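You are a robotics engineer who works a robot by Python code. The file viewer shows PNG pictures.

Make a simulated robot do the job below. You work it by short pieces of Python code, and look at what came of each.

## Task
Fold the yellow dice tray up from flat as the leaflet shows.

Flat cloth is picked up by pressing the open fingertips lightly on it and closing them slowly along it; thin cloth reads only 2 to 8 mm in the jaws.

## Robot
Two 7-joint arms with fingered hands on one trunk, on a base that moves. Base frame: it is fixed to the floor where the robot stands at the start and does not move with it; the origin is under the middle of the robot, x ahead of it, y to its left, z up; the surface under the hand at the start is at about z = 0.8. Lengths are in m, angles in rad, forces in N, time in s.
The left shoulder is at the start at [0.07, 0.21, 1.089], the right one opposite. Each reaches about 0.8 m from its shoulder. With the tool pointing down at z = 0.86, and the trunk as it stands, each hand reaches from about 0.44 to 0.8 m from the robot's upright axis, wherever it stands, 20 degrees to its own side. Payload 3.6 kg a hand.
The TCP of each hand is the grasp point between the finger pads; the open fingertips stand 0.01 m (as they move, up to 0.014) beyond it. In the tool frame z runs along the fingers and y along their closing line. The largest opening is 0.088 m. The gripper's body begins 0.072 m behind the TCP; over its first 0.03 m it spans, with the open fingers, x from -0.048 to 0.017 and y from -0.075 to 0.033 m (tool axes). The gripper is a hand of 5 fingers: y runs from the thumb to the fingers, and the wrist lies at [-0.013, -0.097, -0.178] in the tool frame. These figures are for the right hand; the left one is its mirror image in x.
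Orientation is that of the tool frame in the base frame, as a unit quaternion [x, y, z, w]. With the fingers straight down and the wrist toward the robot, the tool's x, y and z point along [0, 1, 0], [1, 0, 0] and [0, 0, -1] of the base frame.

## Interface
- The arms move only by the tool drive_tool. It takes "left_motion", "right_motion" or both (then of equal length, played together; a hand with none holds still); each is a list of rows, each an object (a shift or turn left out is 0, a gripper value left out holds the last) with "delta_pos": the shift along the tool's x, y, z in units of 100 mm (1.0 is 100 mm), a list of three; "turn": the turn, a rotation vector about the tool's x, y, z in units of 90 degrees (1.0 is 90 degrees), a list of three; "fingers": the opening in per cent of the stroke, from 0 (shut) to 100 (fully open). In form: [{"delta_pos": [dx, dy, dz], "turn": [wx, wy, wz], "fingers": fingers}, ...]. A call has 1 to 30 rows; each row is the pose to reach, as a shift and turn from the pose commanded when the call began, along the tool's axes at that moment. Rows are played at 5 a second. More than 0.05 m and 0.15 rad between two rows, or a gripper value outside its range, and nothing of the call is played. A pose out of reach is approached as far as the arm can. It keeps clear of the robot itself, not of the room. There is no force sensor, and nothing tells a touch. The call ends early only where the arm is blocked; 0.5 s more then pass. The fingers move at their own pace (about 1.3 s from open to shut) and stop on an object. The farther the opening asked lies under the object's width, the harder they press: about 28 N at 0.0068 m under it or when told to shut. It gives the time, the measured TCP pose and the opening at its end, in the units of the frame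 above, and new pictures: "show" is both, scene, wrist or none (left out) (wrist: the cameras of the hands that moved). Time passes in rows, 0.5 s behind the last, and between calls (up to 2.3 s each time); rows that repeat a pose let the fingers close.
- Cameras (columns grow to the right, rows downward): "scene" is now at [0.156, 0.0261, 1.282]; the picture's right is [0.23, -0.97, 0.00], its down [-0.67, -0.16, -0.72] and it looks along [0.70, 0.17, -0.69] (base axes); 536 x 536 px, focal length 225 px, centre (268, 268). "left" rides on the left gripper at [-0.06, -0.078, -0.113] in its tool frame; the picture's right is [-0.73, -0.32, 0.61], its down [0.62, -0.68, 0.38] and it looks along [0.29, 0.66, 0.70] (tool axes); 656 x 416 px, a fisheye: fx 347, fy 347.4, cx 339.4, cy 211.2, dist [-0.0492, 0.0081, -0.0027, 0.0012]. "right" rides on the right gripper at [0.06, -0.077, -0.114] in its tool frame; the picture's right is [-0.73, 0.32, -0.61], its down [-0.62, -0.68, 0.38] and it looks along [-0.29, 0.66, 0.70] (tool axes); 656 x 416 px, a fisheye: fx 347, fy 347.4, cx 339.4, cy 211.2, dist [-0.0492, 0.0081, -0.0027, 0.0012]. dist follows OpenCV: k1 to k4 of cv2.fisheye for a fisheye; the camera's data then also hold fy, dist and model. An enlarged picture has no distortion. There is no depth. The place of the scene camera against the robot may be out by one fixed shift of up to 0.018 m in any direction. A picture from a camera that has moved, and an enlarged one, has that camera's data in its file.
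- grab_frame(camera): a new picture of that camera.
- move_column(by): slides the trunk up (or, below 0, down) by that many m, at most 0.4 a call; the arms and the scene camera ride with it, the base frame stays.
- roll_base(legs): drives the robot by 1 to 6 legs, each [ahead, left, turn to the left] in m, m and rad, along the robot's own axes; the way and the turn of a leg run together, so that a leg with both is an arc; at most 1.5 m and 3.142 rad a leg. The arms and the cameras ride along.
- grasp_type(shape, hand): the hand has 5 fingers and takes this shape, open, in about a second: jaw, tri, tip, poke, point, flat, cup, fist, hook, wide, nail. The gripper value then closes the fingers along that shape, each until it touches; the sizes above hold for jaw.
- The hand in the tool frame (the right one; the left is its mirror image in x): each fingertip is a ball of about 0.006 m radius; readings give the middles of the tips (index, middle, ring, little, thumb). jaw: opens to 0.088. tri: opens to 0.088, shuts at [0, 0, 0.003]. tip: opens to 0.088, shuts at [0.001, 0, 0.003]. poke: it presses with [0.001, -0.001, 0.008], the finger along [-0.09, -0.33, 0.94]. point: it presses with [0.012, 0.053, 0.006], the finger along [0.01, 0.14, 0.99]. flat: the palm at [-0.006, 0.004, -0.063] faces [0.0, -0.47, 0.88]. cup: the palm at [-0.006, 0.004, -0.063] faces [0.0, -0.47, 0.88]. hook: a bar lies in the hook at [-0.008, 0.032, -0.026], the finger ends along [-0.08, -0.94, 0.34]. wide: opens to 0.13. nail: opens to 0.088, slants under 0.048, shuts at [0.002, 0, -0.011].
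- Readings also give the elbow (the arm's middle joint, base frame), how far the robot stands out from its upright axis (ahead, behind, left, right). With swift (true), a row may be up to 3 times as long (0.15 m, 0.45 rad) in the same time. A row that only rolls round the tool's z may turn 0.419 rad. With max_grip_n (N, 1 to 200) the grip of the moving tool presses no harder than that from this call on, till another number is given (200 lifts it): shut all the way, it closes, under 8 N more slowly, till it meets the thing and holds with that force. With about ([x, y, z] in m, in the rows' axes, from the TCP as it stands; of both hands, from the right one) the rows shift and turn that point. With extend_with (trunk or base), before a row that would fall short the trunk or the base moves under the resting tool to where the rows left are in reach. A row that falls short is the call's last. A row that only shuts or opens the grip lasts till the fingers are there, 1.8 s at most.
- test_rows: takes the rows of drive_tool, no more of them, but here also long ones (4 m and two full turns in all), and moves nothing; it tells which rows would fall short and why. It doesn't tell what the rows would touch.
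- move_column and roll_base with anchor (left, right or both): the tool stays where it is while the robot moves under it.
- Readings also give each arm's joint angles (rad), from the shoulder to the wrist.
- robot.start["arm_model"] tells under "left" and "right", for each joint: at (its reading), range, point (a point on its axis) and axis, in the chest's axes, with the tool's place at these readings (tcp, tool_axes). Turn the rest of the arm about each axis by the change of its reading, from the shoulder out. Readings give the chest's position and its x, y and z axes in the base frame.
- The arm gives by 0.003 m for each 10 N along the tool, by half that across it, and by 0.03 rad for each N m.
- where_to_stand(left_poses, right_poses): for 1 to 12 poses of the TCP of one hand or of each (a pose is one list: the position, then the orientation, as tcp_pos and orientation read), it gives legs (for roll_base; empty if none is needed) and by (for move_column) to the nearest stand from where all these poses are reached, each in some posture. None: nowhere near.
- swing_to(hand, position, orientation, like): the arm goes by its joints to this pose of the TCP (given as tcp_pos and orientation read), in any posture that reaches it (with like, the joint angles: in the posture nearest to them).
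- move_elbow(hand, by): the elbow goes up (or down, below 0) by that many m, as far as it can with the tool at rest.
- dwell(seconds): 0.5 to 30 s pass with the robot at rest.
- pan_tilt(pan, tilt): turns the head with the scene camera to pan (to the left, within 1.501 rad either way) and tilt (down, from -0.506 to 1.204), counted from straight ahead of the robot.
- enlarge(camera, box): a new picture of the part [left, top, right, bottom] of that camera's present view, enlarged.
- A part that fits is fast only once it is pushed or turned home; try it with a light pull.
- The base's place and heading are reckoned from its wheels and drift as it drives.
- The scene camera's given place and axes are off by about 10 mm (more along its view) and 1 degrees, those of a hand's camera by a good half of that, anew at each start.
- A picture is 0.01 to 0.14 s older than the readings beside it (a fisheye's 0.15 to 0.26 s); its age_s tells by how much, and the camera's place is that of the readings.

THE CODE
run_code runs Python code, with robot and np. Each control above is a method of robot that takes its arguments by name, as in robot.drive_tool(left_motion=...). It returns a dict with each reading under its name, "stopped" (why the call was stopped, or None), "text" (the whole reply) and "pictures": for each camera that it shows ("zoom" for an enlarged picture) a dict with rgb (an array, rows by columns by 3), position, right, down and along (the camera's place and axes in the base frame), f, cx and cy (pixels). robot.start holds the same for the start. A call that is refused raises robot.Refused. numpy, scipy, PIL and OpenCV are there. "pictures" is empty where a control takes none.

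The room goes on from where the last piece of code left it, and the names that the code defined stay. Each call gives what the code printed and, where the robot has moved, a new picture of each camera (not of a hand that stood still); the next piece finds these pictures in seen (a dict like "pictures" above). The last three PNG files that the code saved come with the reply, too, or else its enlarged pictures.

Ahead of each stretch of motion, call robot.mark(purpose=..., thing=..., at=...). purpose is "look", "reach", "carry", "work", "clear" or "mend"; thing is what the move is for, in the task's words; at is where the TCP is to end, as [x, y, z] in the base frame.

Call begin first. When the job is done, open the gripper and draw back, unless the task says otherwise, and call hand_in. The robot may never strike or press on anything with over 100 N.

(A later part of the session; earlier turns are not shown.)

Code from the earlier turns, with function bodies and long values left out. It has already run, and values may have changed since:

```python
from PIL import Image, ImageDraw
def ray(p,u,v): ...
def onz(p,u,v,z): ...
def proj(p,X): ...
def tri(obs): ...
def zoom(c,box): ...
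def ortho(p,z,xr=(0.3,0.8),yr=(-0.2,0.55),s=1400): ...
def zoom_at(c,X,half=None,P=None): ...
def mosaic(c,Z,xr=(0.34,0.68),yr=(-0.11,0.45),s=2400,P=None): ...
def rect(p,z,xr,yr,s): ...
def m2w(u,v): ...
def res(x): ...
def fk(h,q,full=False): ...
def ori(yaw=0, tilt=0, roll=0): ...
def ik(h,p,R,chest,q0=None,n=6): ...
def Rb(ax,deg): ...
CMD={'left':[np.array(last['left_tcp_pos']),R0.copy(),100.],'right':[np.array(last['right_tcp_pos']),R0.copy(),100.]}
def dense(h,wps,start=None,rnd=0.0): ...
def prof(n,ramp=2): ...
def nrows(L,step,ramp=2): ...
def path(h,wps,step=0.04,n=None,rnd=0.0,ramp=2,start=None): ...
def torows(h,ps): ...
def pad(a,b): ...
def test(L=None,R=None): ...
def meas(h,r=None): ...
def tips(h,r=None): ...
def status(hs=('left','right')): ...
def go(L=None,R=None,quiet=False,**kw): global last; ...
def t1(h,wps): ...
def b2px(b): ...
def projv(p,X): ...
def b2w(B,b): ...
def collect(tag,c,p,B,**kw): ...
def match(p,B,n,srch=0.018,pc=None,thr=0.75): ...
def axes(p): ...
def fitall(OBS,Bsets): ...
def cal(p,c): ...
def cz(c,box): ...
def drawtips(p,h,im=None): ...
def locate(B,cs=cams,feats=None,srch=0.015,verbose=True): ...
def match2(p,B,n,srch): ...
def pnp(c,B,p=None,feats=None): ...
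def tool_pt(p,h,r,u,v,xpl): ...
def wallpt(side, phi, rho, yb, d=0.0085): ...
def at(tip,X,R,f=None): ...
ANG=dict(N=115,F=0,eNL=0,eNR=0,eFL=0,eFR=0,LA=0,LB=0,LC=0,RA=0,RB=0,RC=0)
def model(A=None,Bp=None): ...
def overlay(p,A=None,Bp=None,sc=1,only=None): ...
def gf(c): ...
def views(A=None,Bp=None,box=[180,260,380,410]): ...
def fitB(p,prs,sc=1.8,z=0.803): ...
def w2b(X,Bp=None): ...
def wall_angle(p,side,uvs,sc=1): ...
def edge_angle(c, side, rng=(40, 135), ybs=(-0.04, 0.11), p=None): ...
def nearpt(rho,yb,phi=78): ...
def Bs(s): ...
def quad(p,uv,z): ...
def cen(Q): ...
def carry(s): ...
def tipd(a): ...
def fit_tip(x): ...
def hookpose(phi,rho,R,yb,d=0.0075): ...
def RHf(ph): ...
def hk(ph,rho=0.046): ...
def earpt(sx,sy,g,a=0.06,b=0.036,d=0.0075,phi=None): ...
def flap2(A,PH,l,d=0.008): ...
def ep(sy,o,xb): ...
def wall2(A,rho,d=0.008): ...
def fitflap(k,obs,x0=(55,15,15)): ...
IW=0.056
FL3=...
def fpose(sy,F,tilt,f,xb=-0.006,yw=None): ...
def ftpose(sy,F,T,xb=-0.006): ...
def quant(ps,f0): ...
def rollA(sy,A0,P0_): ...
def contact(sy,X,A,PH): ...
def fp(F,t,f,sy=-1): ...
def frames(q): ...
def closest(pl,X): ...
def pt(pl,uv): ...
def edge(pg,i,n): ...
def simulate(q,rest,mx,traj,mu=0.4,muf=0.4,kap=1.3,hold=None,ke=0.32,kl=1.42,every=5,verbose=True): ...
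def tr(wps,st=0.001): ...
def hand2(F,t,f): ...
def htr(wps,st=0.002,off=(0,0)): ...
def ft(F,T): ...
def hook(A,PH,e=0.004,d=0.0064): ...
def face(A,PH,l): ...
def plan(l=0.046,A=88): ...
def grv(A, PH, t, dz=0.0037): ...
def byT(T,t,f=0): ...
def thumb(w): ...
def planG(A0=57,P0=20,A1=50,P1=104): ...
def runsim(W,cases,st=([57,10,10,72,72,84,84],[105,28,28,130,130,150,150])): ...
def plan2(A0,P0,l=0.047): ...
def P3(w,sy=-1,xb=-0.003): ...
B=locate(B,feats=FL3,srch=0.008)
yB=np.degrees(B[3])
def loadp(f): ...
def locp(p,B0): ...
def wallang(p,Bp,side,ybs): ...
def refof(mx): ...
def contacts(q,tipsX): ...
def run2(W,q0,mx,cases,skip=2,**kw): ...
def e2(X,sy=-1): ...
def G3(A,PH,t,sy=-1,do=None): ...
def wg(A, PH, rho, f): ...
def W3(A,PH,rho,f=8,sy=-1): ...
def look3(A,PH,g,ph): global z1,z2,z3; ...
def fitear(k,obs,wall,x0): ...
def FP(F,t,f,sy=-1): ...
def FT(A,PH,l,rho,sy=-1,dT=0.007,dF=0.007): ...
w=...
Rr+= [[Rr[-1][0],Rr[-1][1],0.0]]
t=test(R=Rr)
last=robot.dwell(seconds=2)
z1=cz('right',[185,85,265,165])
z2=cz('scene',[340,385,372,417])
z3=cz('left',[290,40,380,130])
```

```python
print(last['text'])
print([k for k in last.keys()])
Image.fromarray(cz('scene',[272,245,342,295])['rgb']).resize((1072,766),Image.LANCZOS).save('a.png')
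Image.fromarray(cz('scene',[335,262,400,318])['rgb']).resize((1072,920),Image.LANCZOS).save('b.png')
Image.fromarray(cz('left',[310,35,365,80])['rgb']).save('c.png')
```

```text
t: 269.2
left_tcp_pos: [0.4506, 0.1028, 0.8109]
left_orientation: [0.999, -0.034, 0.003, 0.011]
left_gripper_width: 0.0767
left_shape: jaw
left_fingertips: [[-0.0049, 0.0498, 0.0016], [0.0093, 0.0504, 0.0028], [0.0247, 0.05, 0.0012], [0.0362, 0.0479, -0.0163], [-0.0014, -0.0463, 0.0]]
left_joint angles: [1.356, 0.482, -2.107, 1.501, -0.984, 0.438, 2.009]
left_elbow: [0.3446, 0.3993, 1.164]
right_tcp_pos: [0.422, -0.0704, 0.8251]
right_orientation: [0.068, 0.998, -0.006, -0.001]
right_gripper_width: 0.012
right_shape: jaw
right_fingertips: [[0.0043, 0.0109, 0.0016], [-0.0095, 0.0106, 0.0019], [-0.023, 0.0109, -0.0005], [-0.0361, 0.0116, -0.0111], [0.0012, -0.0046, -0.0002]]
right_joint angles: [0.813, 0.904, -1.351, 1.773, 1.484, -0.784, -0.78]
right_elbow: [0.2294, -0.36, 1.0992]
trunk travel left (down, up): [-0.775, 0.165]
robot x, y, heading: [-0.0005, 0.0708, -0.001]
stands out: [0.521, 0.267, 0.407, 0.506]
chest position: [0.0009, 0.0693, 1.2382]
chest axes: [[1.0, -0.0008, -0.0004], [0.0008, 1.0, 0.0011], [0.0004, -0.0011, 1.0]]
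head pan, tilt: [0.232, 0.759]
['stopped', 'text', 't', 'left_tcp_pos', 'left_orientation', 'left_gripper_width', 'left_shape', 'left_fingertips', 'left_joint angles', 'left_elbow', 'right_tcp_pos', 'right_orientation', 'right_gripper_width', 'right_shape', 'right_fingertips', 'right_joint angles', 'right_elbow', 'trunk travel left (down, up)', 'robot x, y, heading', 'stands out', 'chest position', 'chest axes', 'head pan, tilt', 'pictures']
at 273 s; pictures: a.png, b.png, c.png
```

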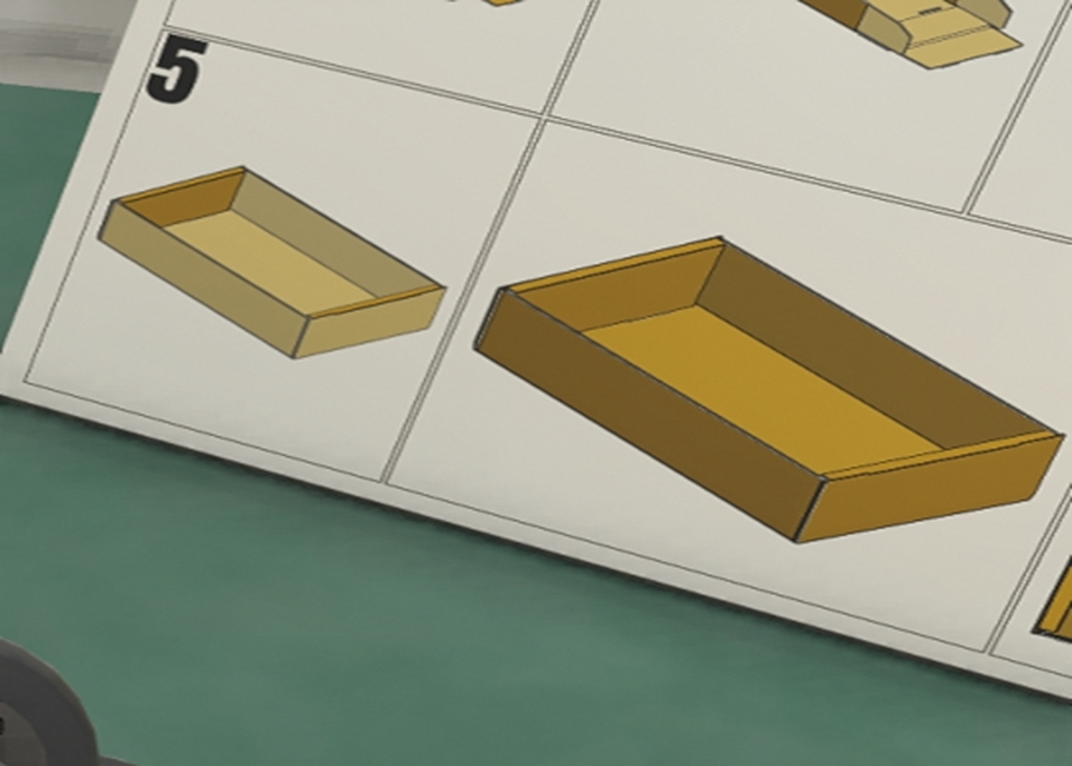

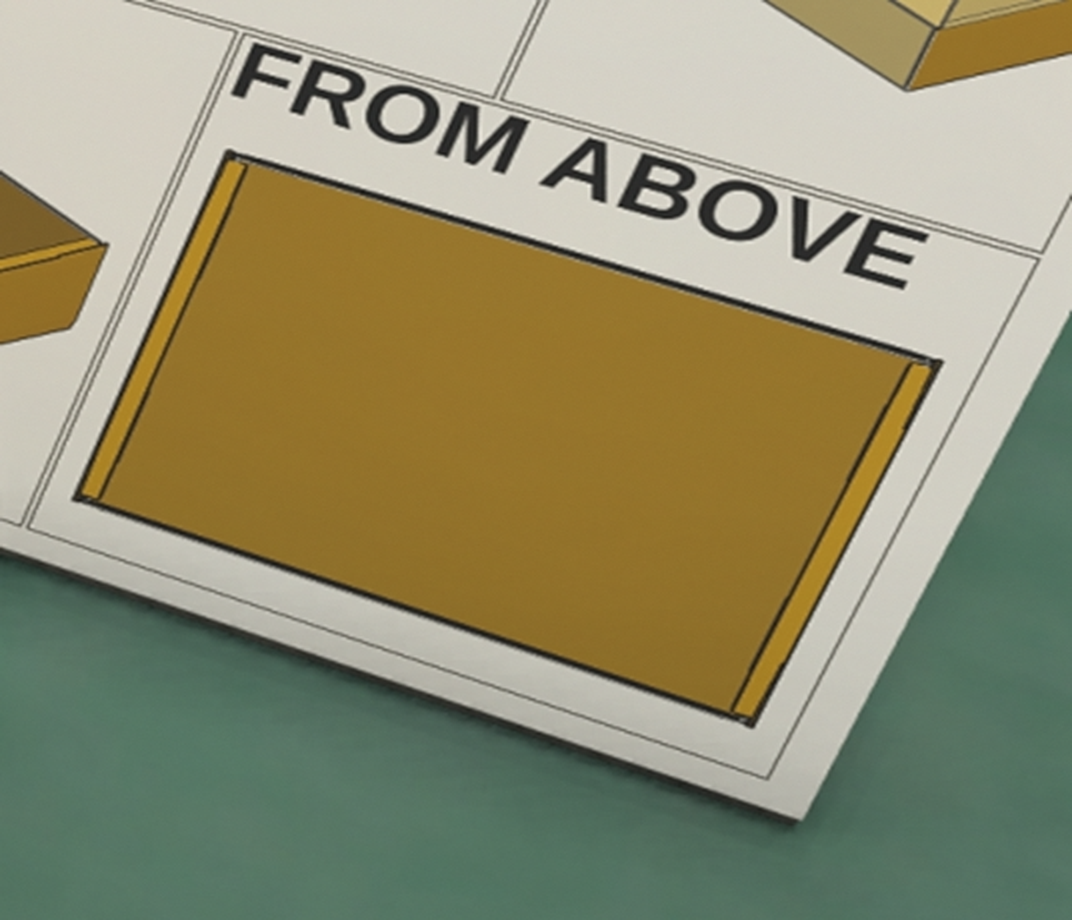

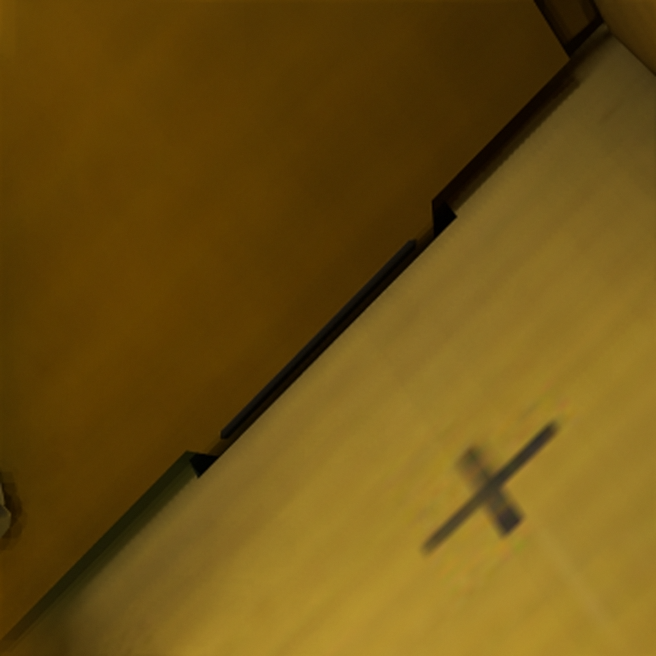

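```python
p,R,f=CMD['right'];print(e2(p))
Rn=ori(90+yB,-5)
Rr=path('right',[(p+[0,0,-0.006]+0.001*np.array([np.sin(B[3]),-np.cos(B[3]),0]),Rn,0)],n=4);Rr=[[a,b,0.0] for a,b,c in Rr];Rr+=[Rr[-1]]*2
robot.mark(purpose='work',thing='right inner wall of the yellow dice tray: press it down so the tabs click into the slots',at=list(map(float,Rr[-1][0])))
go(R=Rr)
print([e2(t) for t in tips('right')])
Image.fromarray(cz('right',[185,85,265,165])['rgb']).save('a.png')
Image.fromarray(cz('scene',[340,385,372,417])['rgb']).save('b.png')
Image.fromarray(cz('left',[310,35,365,80])['rgb']).save('c.png')
```

```text
[-0.003  -0.003   0.0244]
right pos [ 0.4217 -0.0689  0.8234] err mm [-0.7 -0.7  3.5] rot deg [ 0.5 -0.3 -0. ] w 0.0114 q [0.841, 0.88, -1.374, 1.78, 1.396, -0.833, -0.688]
   tips tool [0.0053, 0.0095, 0.0017] [-0.0104, 0.0107, 0.0027] [0.0004, -0.0062, -0.0001] world idx [ 0.4177 -0.0589  0.8209] th [ 0.4205 -0.075   0.824 ]
[array([-0.0089, -0.0105,  0.0194]), array([ 0.0068, -0.0116,  0.0184]), array([ 0.0197, -0.0126,  0.023 ]), array([ 0.0324, -0.0136,  0.0322]), array([-0.004 ,  0.005 ,  0.0225])]
at 275 s; pictures: scene, right, a.png, b.png, c.png
```

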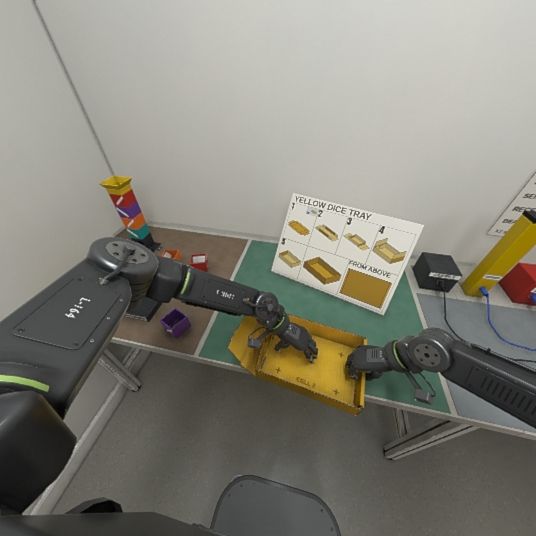

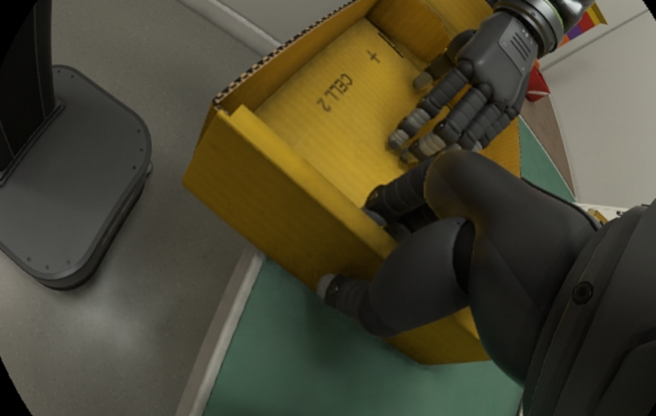

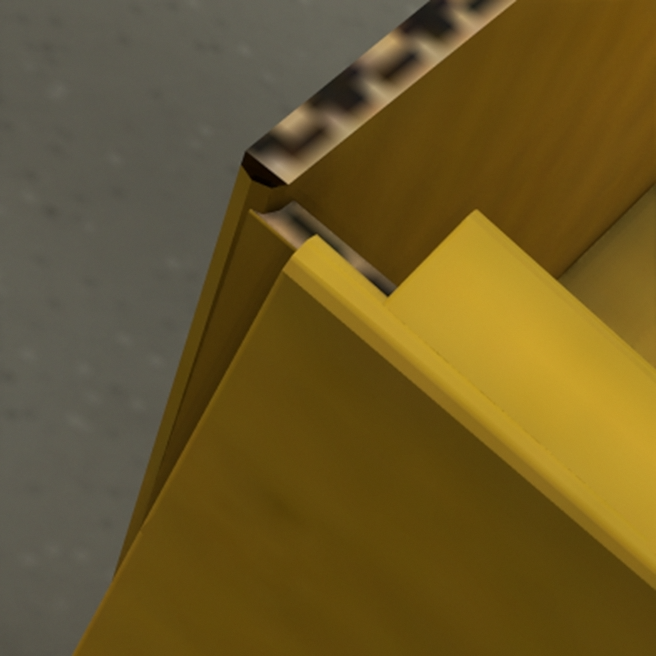

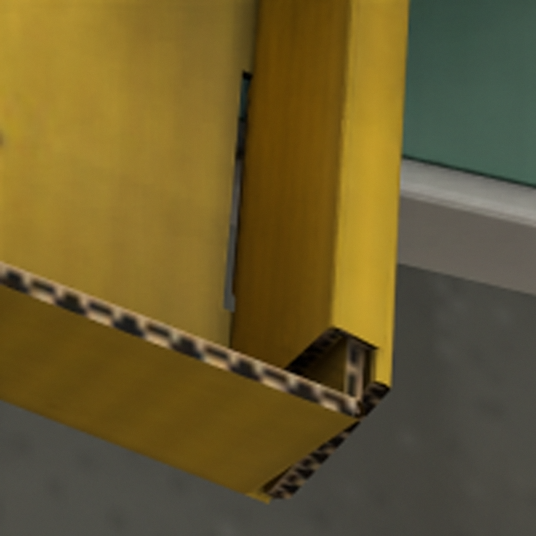

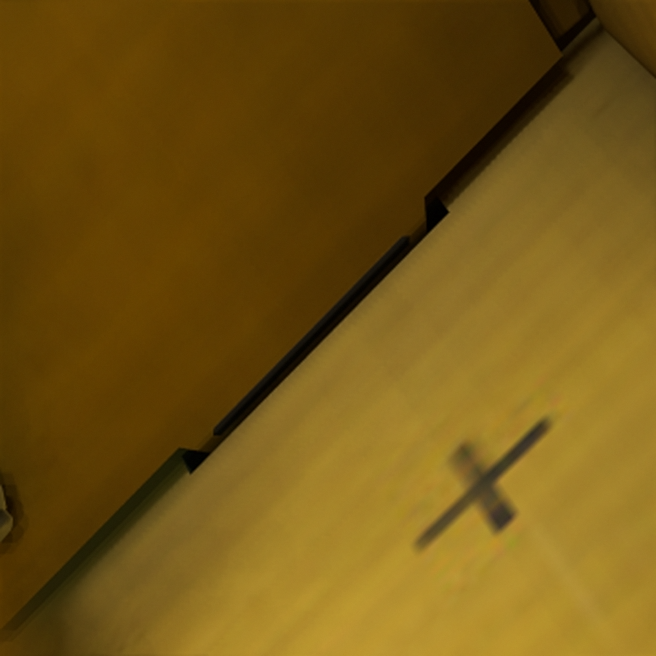

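```python
p,R,f=CMD['right']
Rr=path('right',[(p+[0,0,-0.006],ori(90+yB,-8),0)],n=4);Rr=[[a,b,0.0] for a,b,c in Rr];Rr+=[Rr[-1]]
go(R=Rr)
print([e2(t) for t in tips('right')])
Image.fromarray(cz('right',[185,85,265,165])['rgb']).save('a.png')
Image.fromarray(cz('scene',[340,385,372,417])['rgb']).save('b.png')
Image.fromarray(cz('left',[310,35,365,80])['rgb']).save('c.png')
```

```text
right pos [ 0.422  -0.069   0.8226] err mm [-0.4 -0.8  8.7] rot deg [ 0.2 -0.1  0.1] w 0.0123 q [0.864, 0.85, -1.389, 1.773, 1.34, -0.883, -0.627]
   tips tool [0.0048, 0.0091, 0.0011] [-0.0089, 0.0099, 0.0009] [0.0003, -0.0072, -0.0005] world idx [ 0.4185 -0.0596  0.8203] th [ 0.4207 -0.076   0.8241]
[array([-0.0081, -0.01  ,  0.0188]), array([ 0.0056, -0.0108,  0.0189]), array([ 0.0193, -0.0122,  0.0205]), array([ 0.0328, -0.0142,  0.0306]), array([-0.0036,  0.0059,  0.0226])]
at 279 s; pictures: scene, right, a.png, b.png, c.png
```

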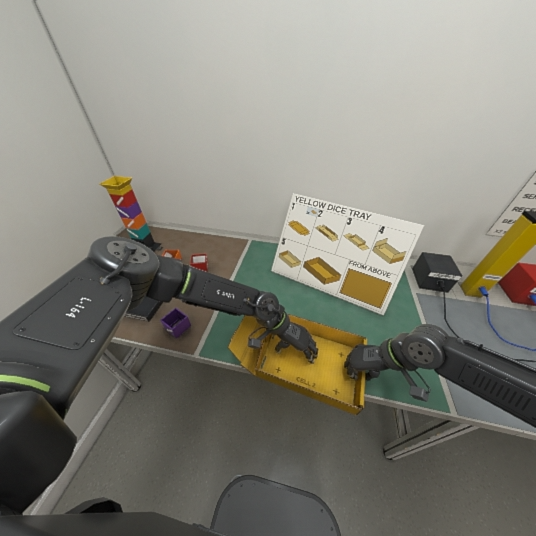

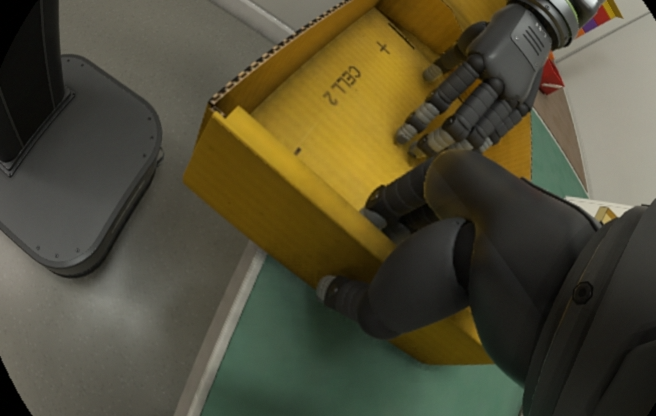

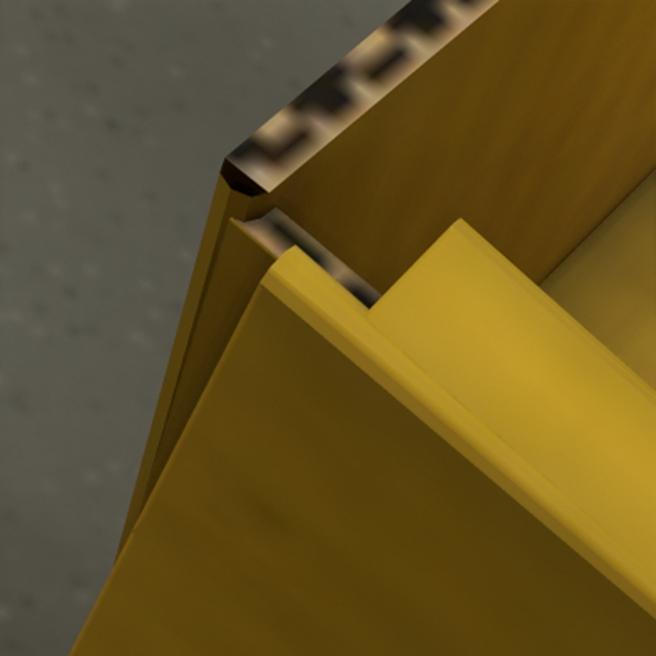

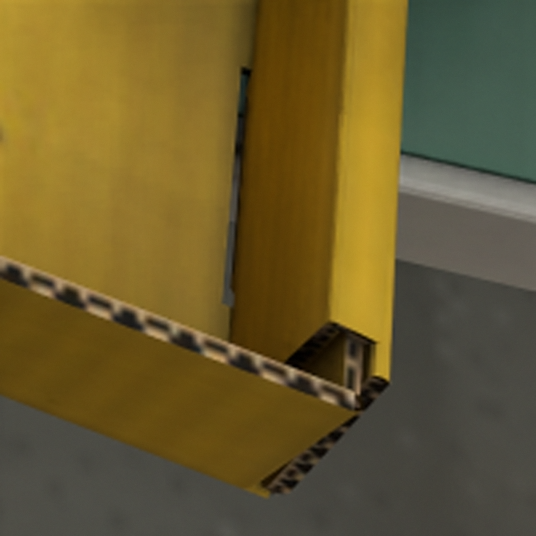

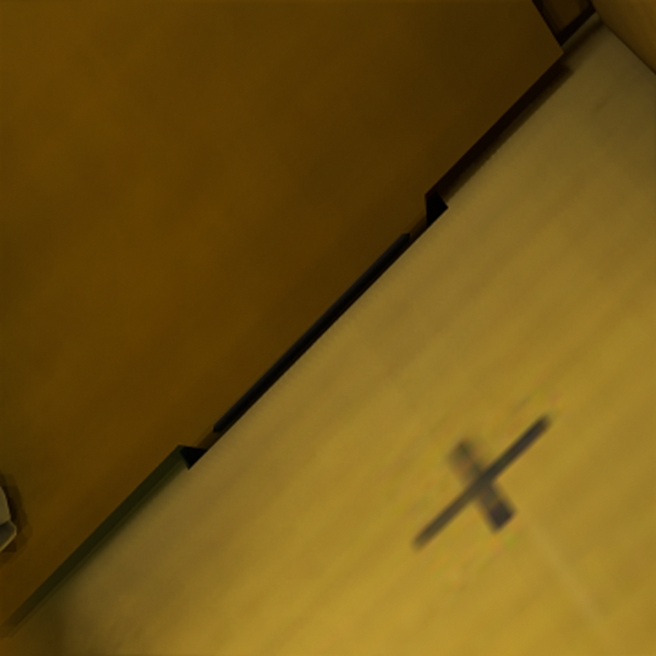

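```python
p,R,f=CMD['right']
Rr=path('right',[(p+[0,0,0.011],ori(90+yB,-3),0)],n=3);Rr=[[a,b,f_] for (a,b,c),f_ in zip(Rr,(0,0,20))]
Rr+=[[Rr[-1][0]+[0,0,0.003],ori(90+yB,0),36.0]]*2
robot.mark(purpose='clear',thing='right end wall of the yellow dice tray',at=list(map(float,Rr[-1][0])))
go(R=Rr)
print([e2(t) for t in tips('right')])
Image.fromarray(cz('right',[185,85,265,165])['rgb']).save('a.png')
Image.fromarray(cz('scene',[340,385,372,417])['rgb']).save('b.png')
Image.fromarray(cz('left',[310,35,365,80])['rgb']).save('c.png')
```

```text
right pos [ 0.4226 -0.0669  0.827 ] err mm [ 0.2  1.3 -0.9] rot deg [-0.2  0.1 -0. ] w 0.0305 q [0.81, 0.902, -1.342, 1.778, 1.482, -0.784, -0.775]
   tips tool [0.0048, 0.0208, 0.0026] [-0.0089, 0.0209, 0.0034] [-0.0004, -0.0222, 0.0019] world idx [ 0.4207 -0.0456  0.8243] th [ 0.4199 -0.089   0.8252]
[array([-0.0078, -0.0241,  0.0228]), array([ 0.0059, -0.0242,  0.022 ]), array([ 0.0198, -0.0247,  0.0258]), array([ 0.0326, -0.0262,  0.0341]), array([-0.0026,  0.0189,  0.0237])]
at 281 s; pictures: scene, right, a.png, b.png, c.png
```

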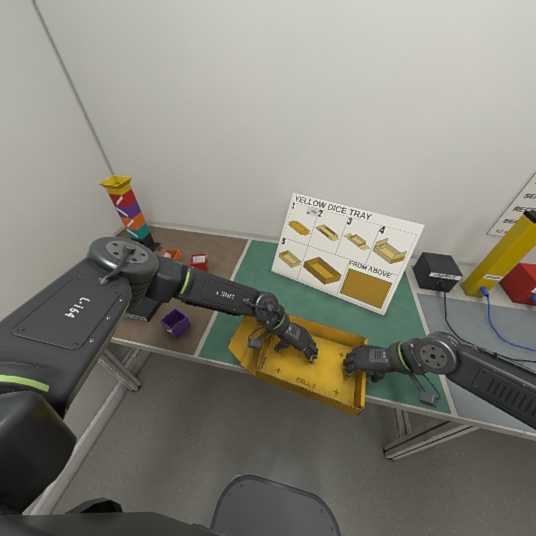

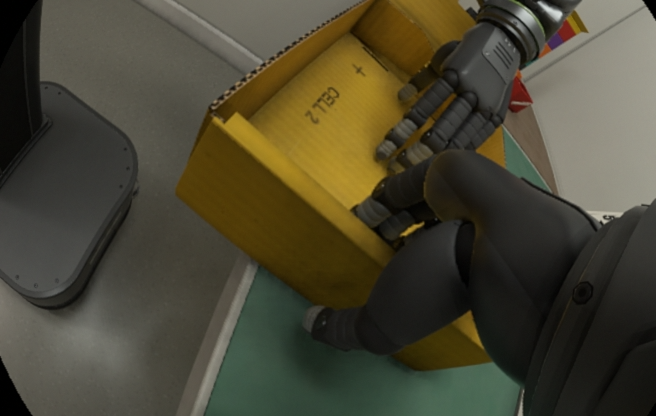

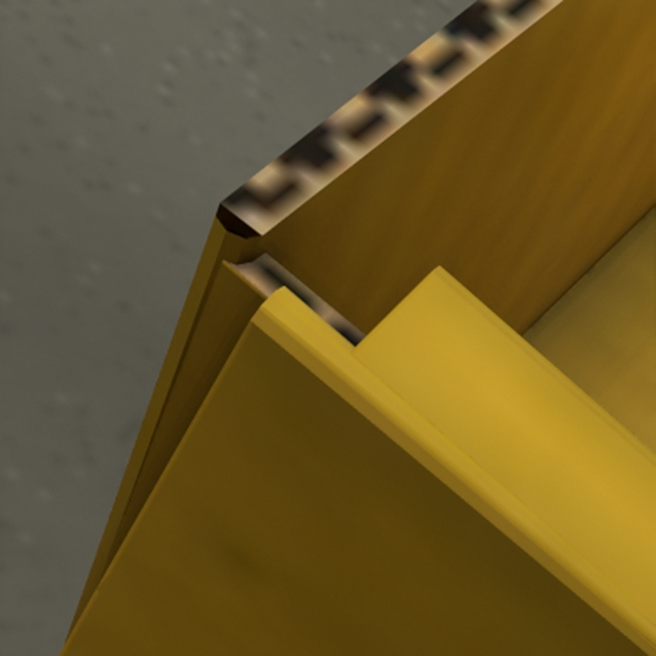

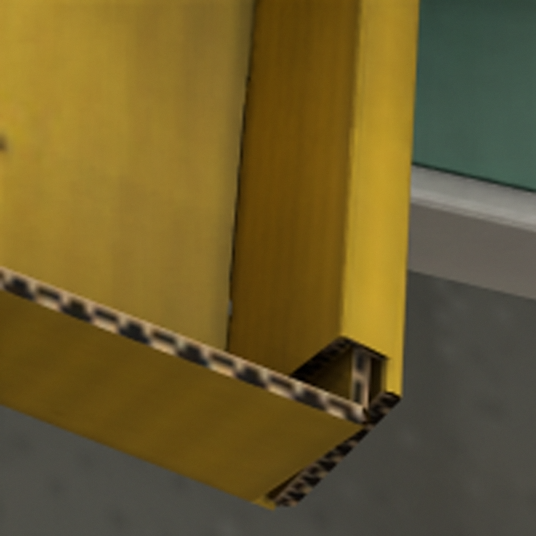

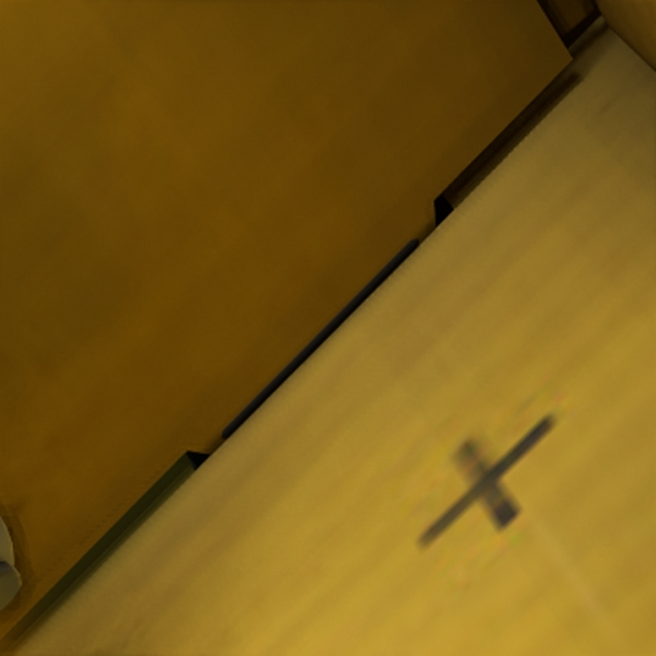

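```python
B=locate(B,feats=FL3,srch=0.008);yB=np.degrees(B[3])
pL,RL,_=CMD['left'];pR,RR,_=CMD['right']
def LT(T,t,f): return P3(byT(T,t,f),sy=1)
Tpre=flap2(52,12,0.068,0.013)
wL=[(pL+[0,0,0.024],RL,100),(b2w(B,[0,0.062,0.075]),ori(-90+yB,4),70),LT((0.01,0.122),16,36),LT((0.058,0.130),28,24),LT(Tpre,35,24)]
wR=[(b2w(B,[-0.003,-0.122,0.080]),ori(90+yB,0),40),(b2w(B,[-0.002,-0.072,0.082]),ori(88+yB,0),52),(b2w(B,[0,-0.049,0.045]),ori(86+yB,0),100),(b2w(B,[0,-0.048,0.016]),ori(86+yB,0),100)]
Lr=quant(path('left',wL,n=15,rnd=0.02),100);Rr=quant(path('right',wR,n=12,rnd=0.012),36)
Rr+=path('right',[(b2w(B,[0,-0.048,0.0]),ori(86+yB,0),100)],n=3,start=Rr[-1])
for r in Rr[-4:]: r[2]=100.0
Lr[-1][2]=Lr[-2][2]=24.0
for a,b in zip(Lr,Rr): print(e2(a[0]+a[1]@np.array([0,-0.0065-0.0435*a[2]/100,0.002]),1)[1:],round(a[2]),'|',e2(b[0]+b[1]@np.array([0,-0.0065-0.0435*b[2]/100,0.002]))[1:],round(b[2]))
t=test(L=Lr,R=Rr)
wroll=[LT(face(52,12,0.047),35,16),LT(face(66,12,0.046),40,8),LT(face(82,14,0.0455),46,8),W3(79,30,35,sy=1),W3(76,48,32,sy=1),W3(75,66,27,sy=1),W3(77,88,21,sy=1),W3(79,101,16,sy=1),W3(81,113,8,sy=1),LT(face(82,123,0.043),-22,8),FP(face(83,119,0.0465),-23,66,1),FP(face(85,126,0.043),14,66,1),FT(90,180,0.038,0.0215,1)]
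t2=test(L=Lr+[list(x) for x in wroll])
```

```text
B [ 0.4422  0.0555 -0.14  ] deg -8.02 inl 5 of 5 [('s:cNL', 0.6), ('s:cNR', 0.3), ('l:cNL', 0.3), ('l:cNR', 1.4), ('r:cNL', 1.2)]
[-0.028   0.0047] 100 | [0.0195 0.0303] 36
[-0.0269  0.0182] 100 | [0.0188 0.0422] 36
[-0.0278  0.0372] 91 | [0.0175 0.0597] 36
[-0.0275  0.0555] 79 | [0.0131 0.0739] 36
[-0.024   0.0724] 68 | [0.0036 0.0796] 44
[-0.0162  0.0866] 60 | [-0.0116  0.0804] 48
[-0.0064  0.1   ] 51 | [-0.0245  0.0766] 54
[0.0041 0.1123] 42 | [-0.0272  0.0649] 73
[0.0159 0.121 ] 35 | [-0.0272  0.0497] 93
[0.0312 0.1248] 35 | [-0.0284  0.0331] 100
[0.0437 0.1272] 28 | [-0.0294  0.0214] 100
[0.0581 0.1249] 28 | [-0.0296  0.0155] 100
[0.071  0.1176] 28 | [-0.0296  0.0123] 100
[0.0778 0.1117] 24 | [-0.0296  0.0027] 100
[0.0818 0.1081] 24 | [-0.0296 -0.0005] 100
every row is in reach
left fingertips at the last pose, as now bent (base frame): [[0.457, 0.21, 0.949], [0.471, 0.208, 0.948], [0.486, 0.207, 0.951], [0.499, 0.216, 0.963], [0.472, 0.288, 0.895]]
right fingertips at the last pose, as now bent (base frame): [[0.435, 0.031, 0.799], [0.449, 0.028, 0.799], [0.462, 0.025, 0.802], [0.475, 0.025, 0.812], [0.431, -0.013, 0.8]]
every row is in reach
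left fingertips at the last pose, as now bent (base frame): [[0.446, 0.131, 0.825], [0.46, 0.129, 0.824], [0.474, 0.127, 0.827], [0.487, 0.127, 0.843], [0.463, 0.225, 0.827]]
at 284 s; pictures: scene
```

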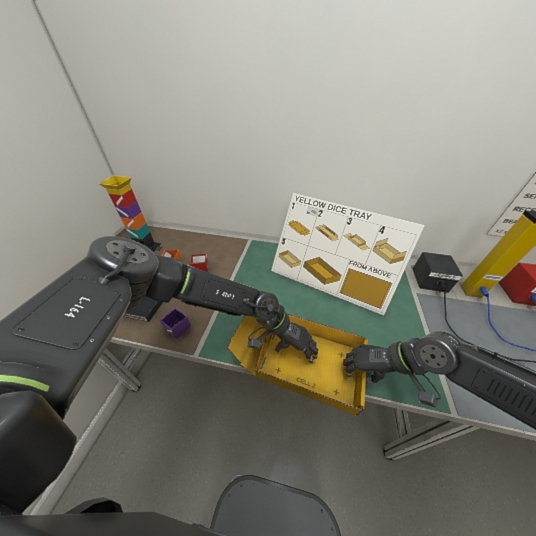

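```python
robot.mark(purpose='reach',thing='tip edge of the left inner wall of the yellow dice tray, the right hand holding the floor down',at=list(map(float,Lr[-1][0])))
go(L=Lr,R=Rr)
B=locate(B,feats=FL3,srch=0.008);yB=np.degrees(B[3])
print([e2(t,1) for t in tips('left')])
ANG.update(RA=87,RB=92,RC=92,N=86,F=86,eNL=76,eFL=76,eNR=89,eFR=89)
views(box=[195,290,375,430])
```

```text
left pos [0.4683 0.2504 0.9232] err mm [ 1.6 -0.1  2.3] rot deg [-0.2  0.1  0. ] w 0.0213 q [1.108, 0.92, -1.604, 1.29, -0.344, 1.194, 1.189]
   tips tool [-0.0051, 0.015, 0.003] [0.0089, 0.0172, 0.0028] [-0.0005, -0.0172, 0.0035] world idx [0.4613 0.2373 0.9294] th [0.4694 0.2624 0.9104]
right pos [0.4361 0.0108 0.8102] err mm [0.6 2.9 7.2] rot deg [ 1.2 -0.5 -0.3] w 0.0801 q [0.806, 0.695, -1.374, 1.691, 1.272, -0.726, -0.52]
   tips tool [0.0048, 0.0487, 0.0011] [-0.0092, 0.0481, 0.0012] [0.0002, -0.0512, 0.0003] world idx [0.4418 0.0594 0.8102] th [ 0.425  -0.0392  0.8087]
B [ 0.4424  0.0558 -0.1382] deg -7.92 inl 5 of 6 [('s:cFL', 0.4), ('s:cNL', 0.7), ('s:cNR', 0.3), ('l:cNR', 3.9), ('r:cNL', 1.3), ('r:cNR', 1.9)]
[array([-0.0062,  0.0549,  0.1279]), array([0.0078, 0.0532, 0.1293]), array([0.0224, 0.0546, 0.1313]), array([0.0349, 0.0586, 0.1407]), array([-0.0016,  0.0809,  0.1089])]
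at 288 s; pictures: scene, right, left, vs.png, vl.png, vr.png
```

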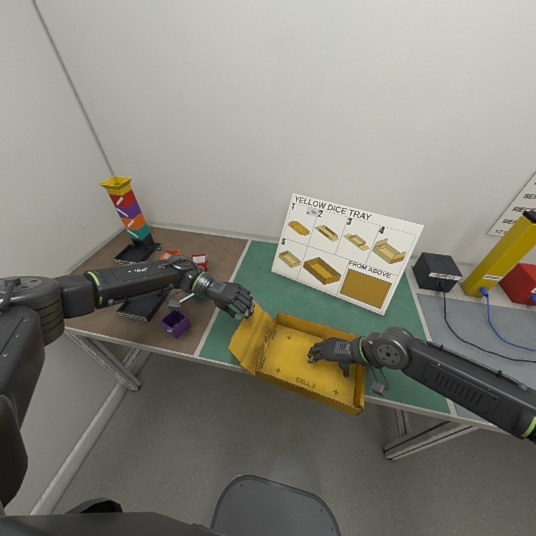

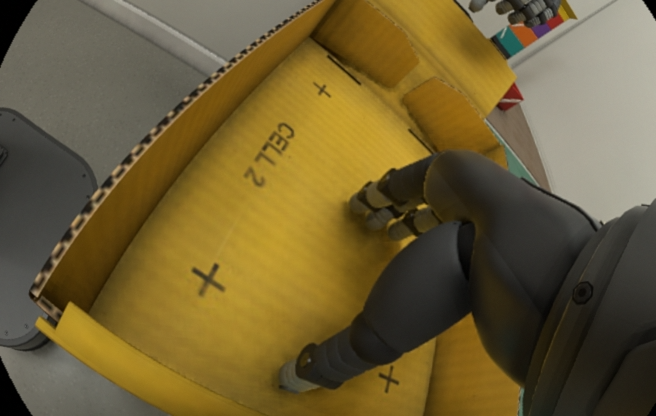

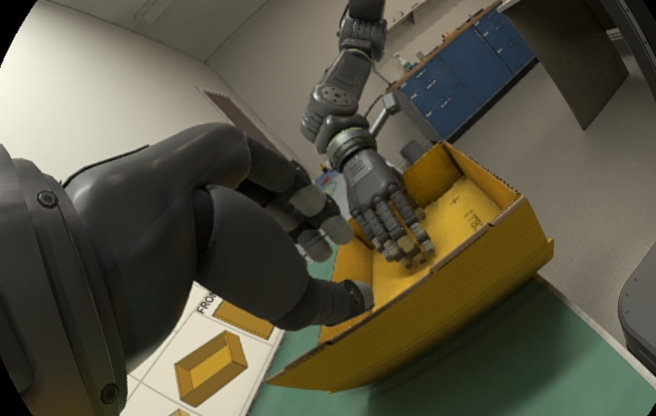

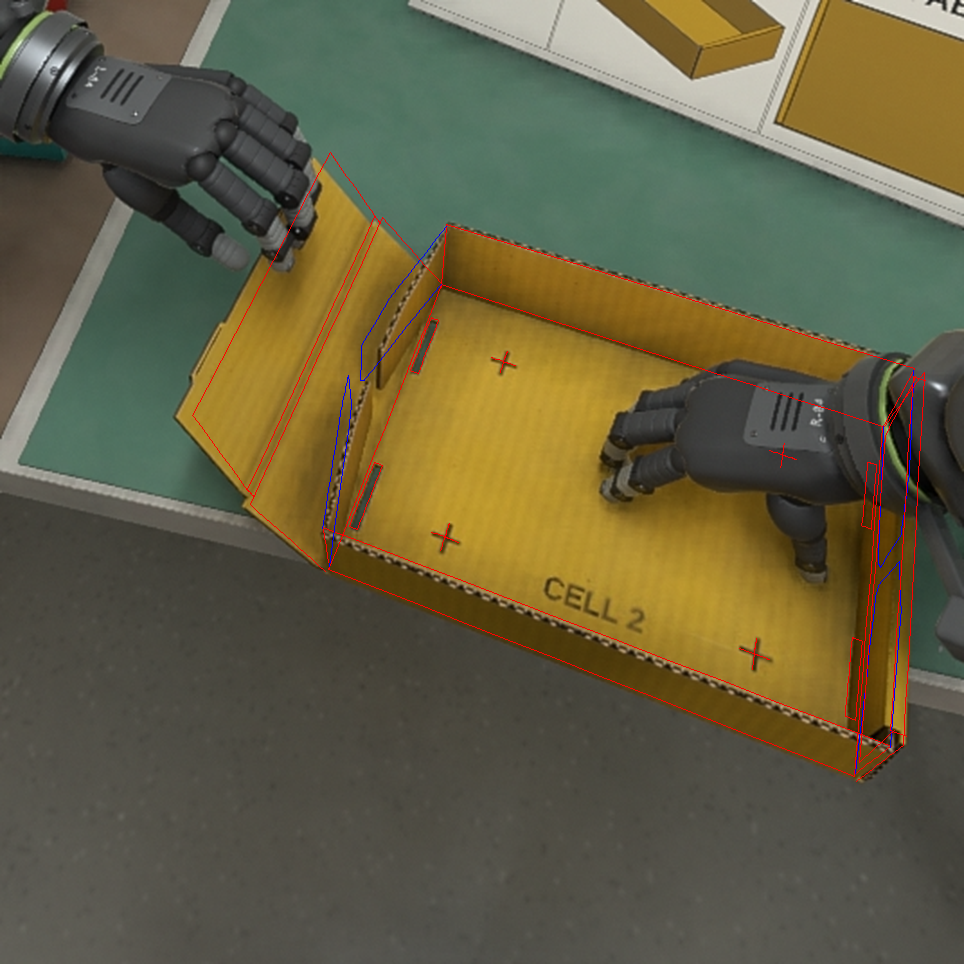

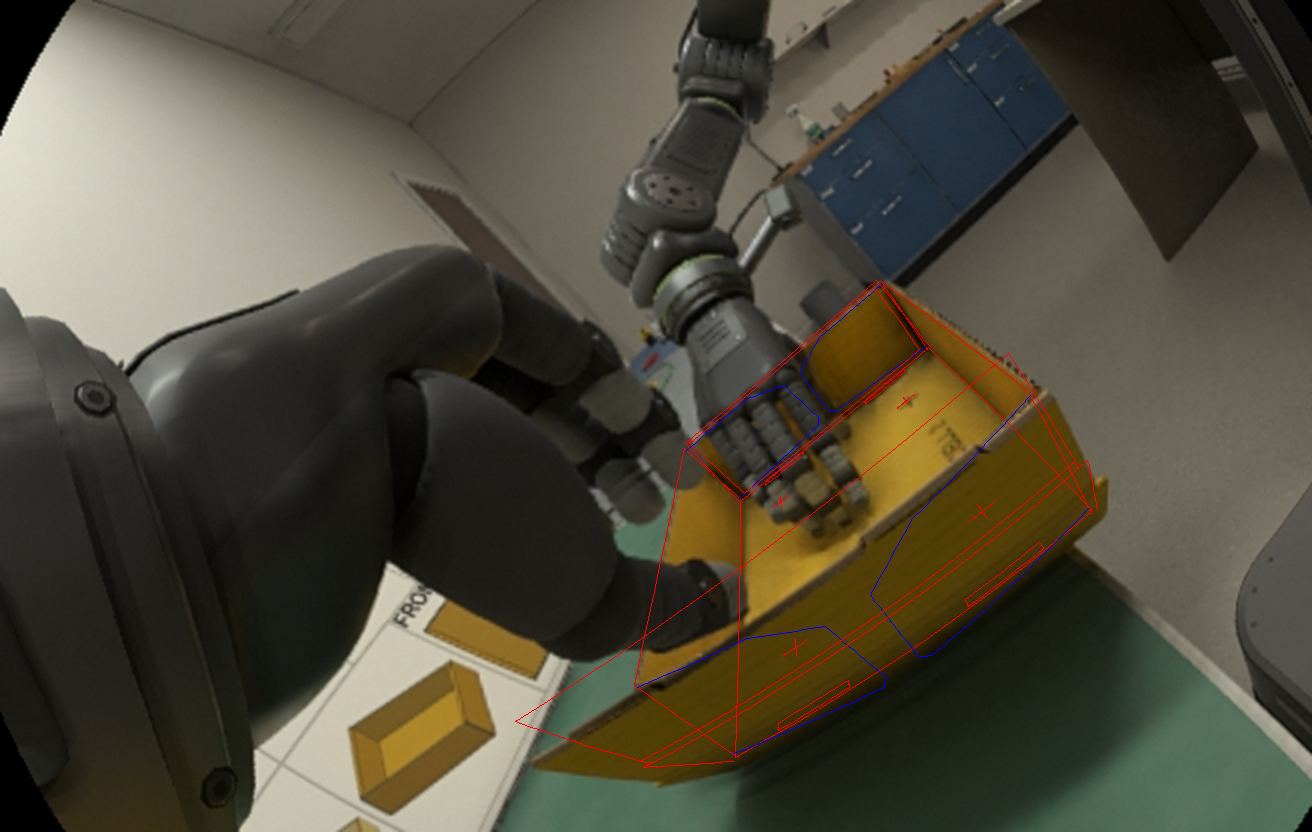

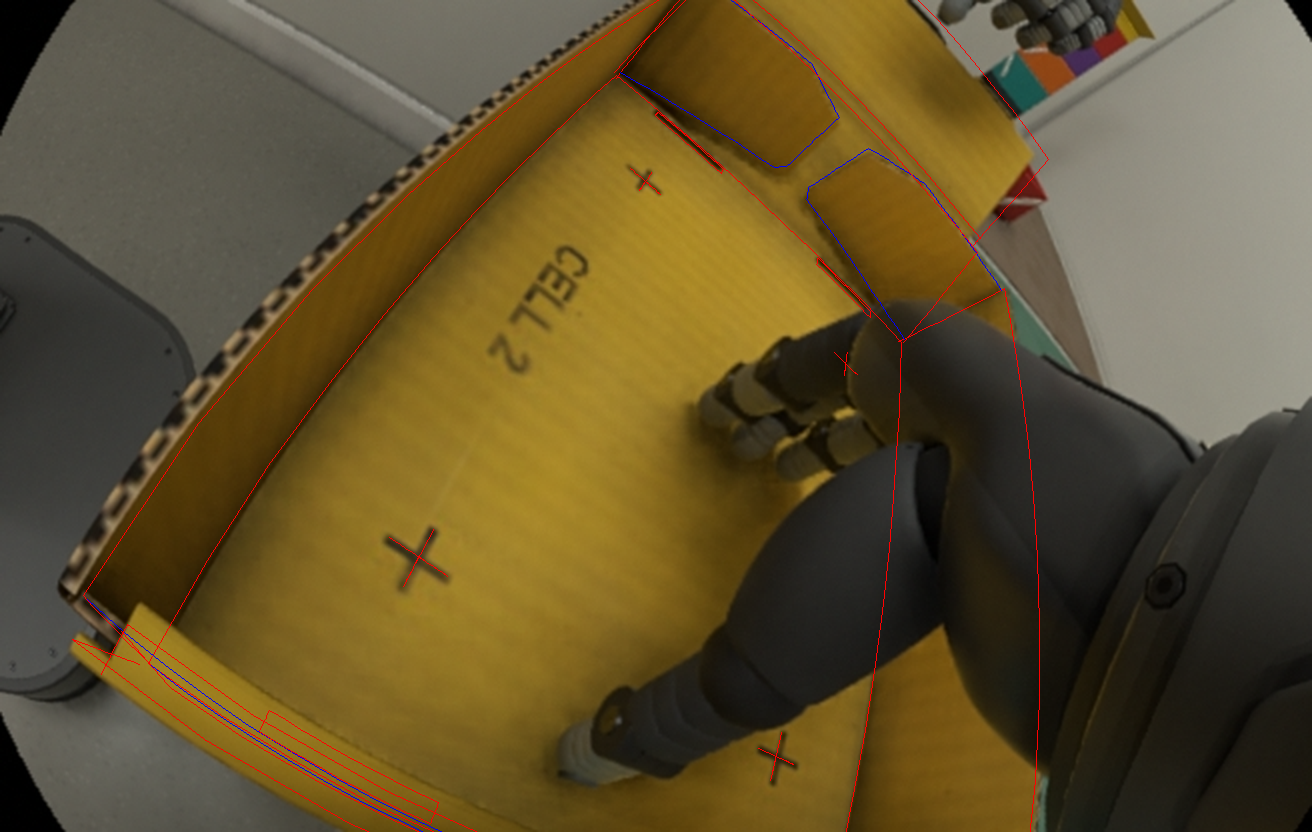

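```python
ps=cz('scene',[195,290,375,430]);pl_=gf('left');pr=gf('right')
obs=[(ps,1.8,'C',1,(178,417)),(pl_,2,'C',1,(1040,389)),(pl_,2,'C',2,(531,763)),(pr,2,'C',2,(1033,163)),(ps,1.8,'A',1,(245,507)),(pl_,2,'A',1,(1103,478))]
x=fitflap('L',obs,(50,3,3));A0,P0_=x[0],x[1]+x[2];print(flap2(A0,P0_,IW,0))
print([np.round(contact(1,t,A0,P0_),4) for t in tips('left')])
overlay(cz('left',[290,190,470,370]),sc=1.5,only=['LC']).save('a.png')
```

```text
[45.1  6.6  8.1] [-0.2 -1.3 -0.8  0.7  0.3 -2.7 -2.5  0.8 -2.1 -2.3 -1.4 -0.3  0.4]
[0.0737 0.0952]
[array([ 0.0748, -0.0327]), array([ 0.0752, -0.0349]), array([ 0.0777, -0.0347]), array([ 0.0878, -0.0359]), array([ 0.0715, -0.0007])]
at 288 s; pictures: a.png
```

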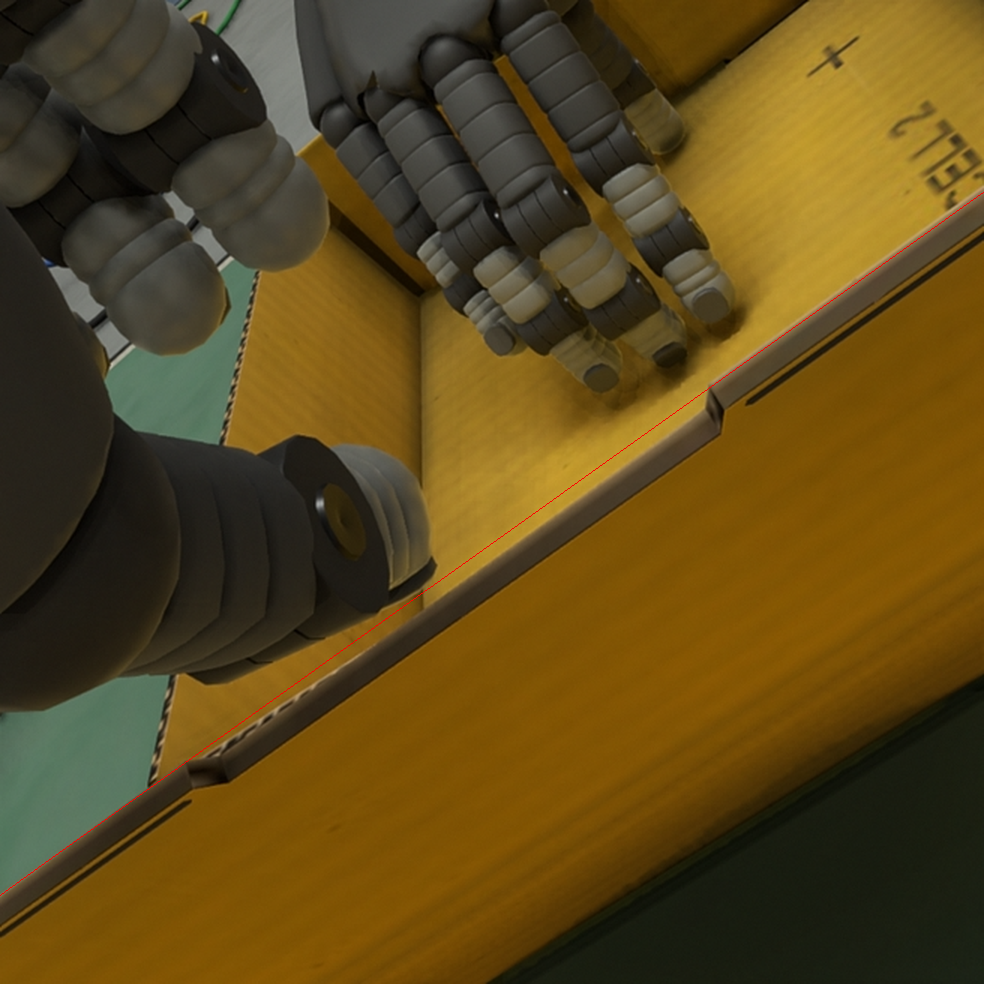

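```python
w=[LT(flap2(45,14,0.066,0.012),35,24),LT(flap2(45,14,0.049,0.010),35,22),LT(face(55,14,0.047),38,14),LT(face(68,14,0.0465),42,8),LT(face(82,15,0.0455),45,8),W3(79,30,35,sy=1),W3(76,50,31,sy=1)]
Lr=path('left',w,step=0.016,rnd=0.004)
f0=24.0
for r in Lr:
    f=24.0 if r[2]>20 else 16.0 if r[2]>12 else 8.0
    T_=r[0]+r[1]@np.array([0,-0.0065-0.0435*r[2]/100,0.003]);r[2]=f;r[0]=T_-r[1]@np.array([0,-0.0065-0.0435*f/100,0.003])
    print(e2(T_,1)[1:],f)
t=test(L=Lr)
def look3L(A,PH,g,ph=86):
    global z1,z2,z3
    ANG.update(LA=A,LB=PH/2,LC=PH/2,eNL=g,eFL=g,N=ph,F=ph)
    z1=cz('left',[246,110,586,400]);z2=cz('scene',[225,295,315,395]);z3=cz('right',[280,0,520,170])
    overlay(z1,sc=1.5,only=['LA','LC']).save('a.png');overlay(z2,sc=1.8,only=['LA','LC','N','F','eNL']).save('b.png');overlay(z3,sc=1.6,only=['LC','eNL','eFL']).save('c.png')
if 'short' not in t['text']:
    robot.mark(purpose='work',thing='left inner wall of the yellow dice tray: raise it and bend it over at the rim creases',at=list(map(float,Lr[-1][0])))
    go(L=Lr,max_grip_n=200)
    print([e2(t,1) for t in tips('left')])
    look3L(81,40,85)
```

```text
[0.0842 0.1035] 24.0
[0.0878 0.0958] 24.0
[0.0794 0.0858] 24.0
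[0.0645 0.0926] 16.0
[0.0494 0.1003] 8.0
[0.0343 0.1063] 8.0
[0.0193 0.1091] 8.0
[0.0095 0.1106] 8.0
[0.0074 0.1101] 8.0
[0.0054 0.1097] 8.0
[0.0034 0.1091] 8.0
[0.0013 0.1082] 8.0
[-0.0007  0.1071] 8.0
[-0.0028  0.1061] 8.0
[-0.0049  0.1051] 8.0
[-0.0064  0.1044] 8.0
[-0.0071  0.1041] 8.0
every row is in reach
left fingertips at the last pose, as now bent (base frame): [[0.449, 0.153, 0.917], [0.463, 0.15, 0.917], [0.477, 0.149, 0.92], [0.49, 0.15, 0.93], [0.458, 0.182, 0.904]]
left pos [0.4573 0.1686 0.9128] err mm [2.4 1.1 0.6] rot deg [-0.2  0.1  0.1] w 0.0072 q [1.241, 0.84, -1.744, 1.553, -0.569, 0.824, 1.464]
   tips tool [-0.0055, 0.0103, 0.0031] [0.0086, 0.0089, 0.0038] [0.0003, -0.0103, 0.002] world idx [0.4504 0.1588 0.914 ] th [0.4588 0.1772 0.9069]
[array([-0.0062, -0.0244,  0.1125]), array([ 0.0079, -0.0234,  0.1113]), array([ 0.0221, -0.0227,  0.1148]), array([ 0.0351, -0.021 ,  0.1251]), array([-0.0005, -0.005 ,  0.1054])]
at 292 s; pictures: scene, right, left, a.png, b.png, c.png
```

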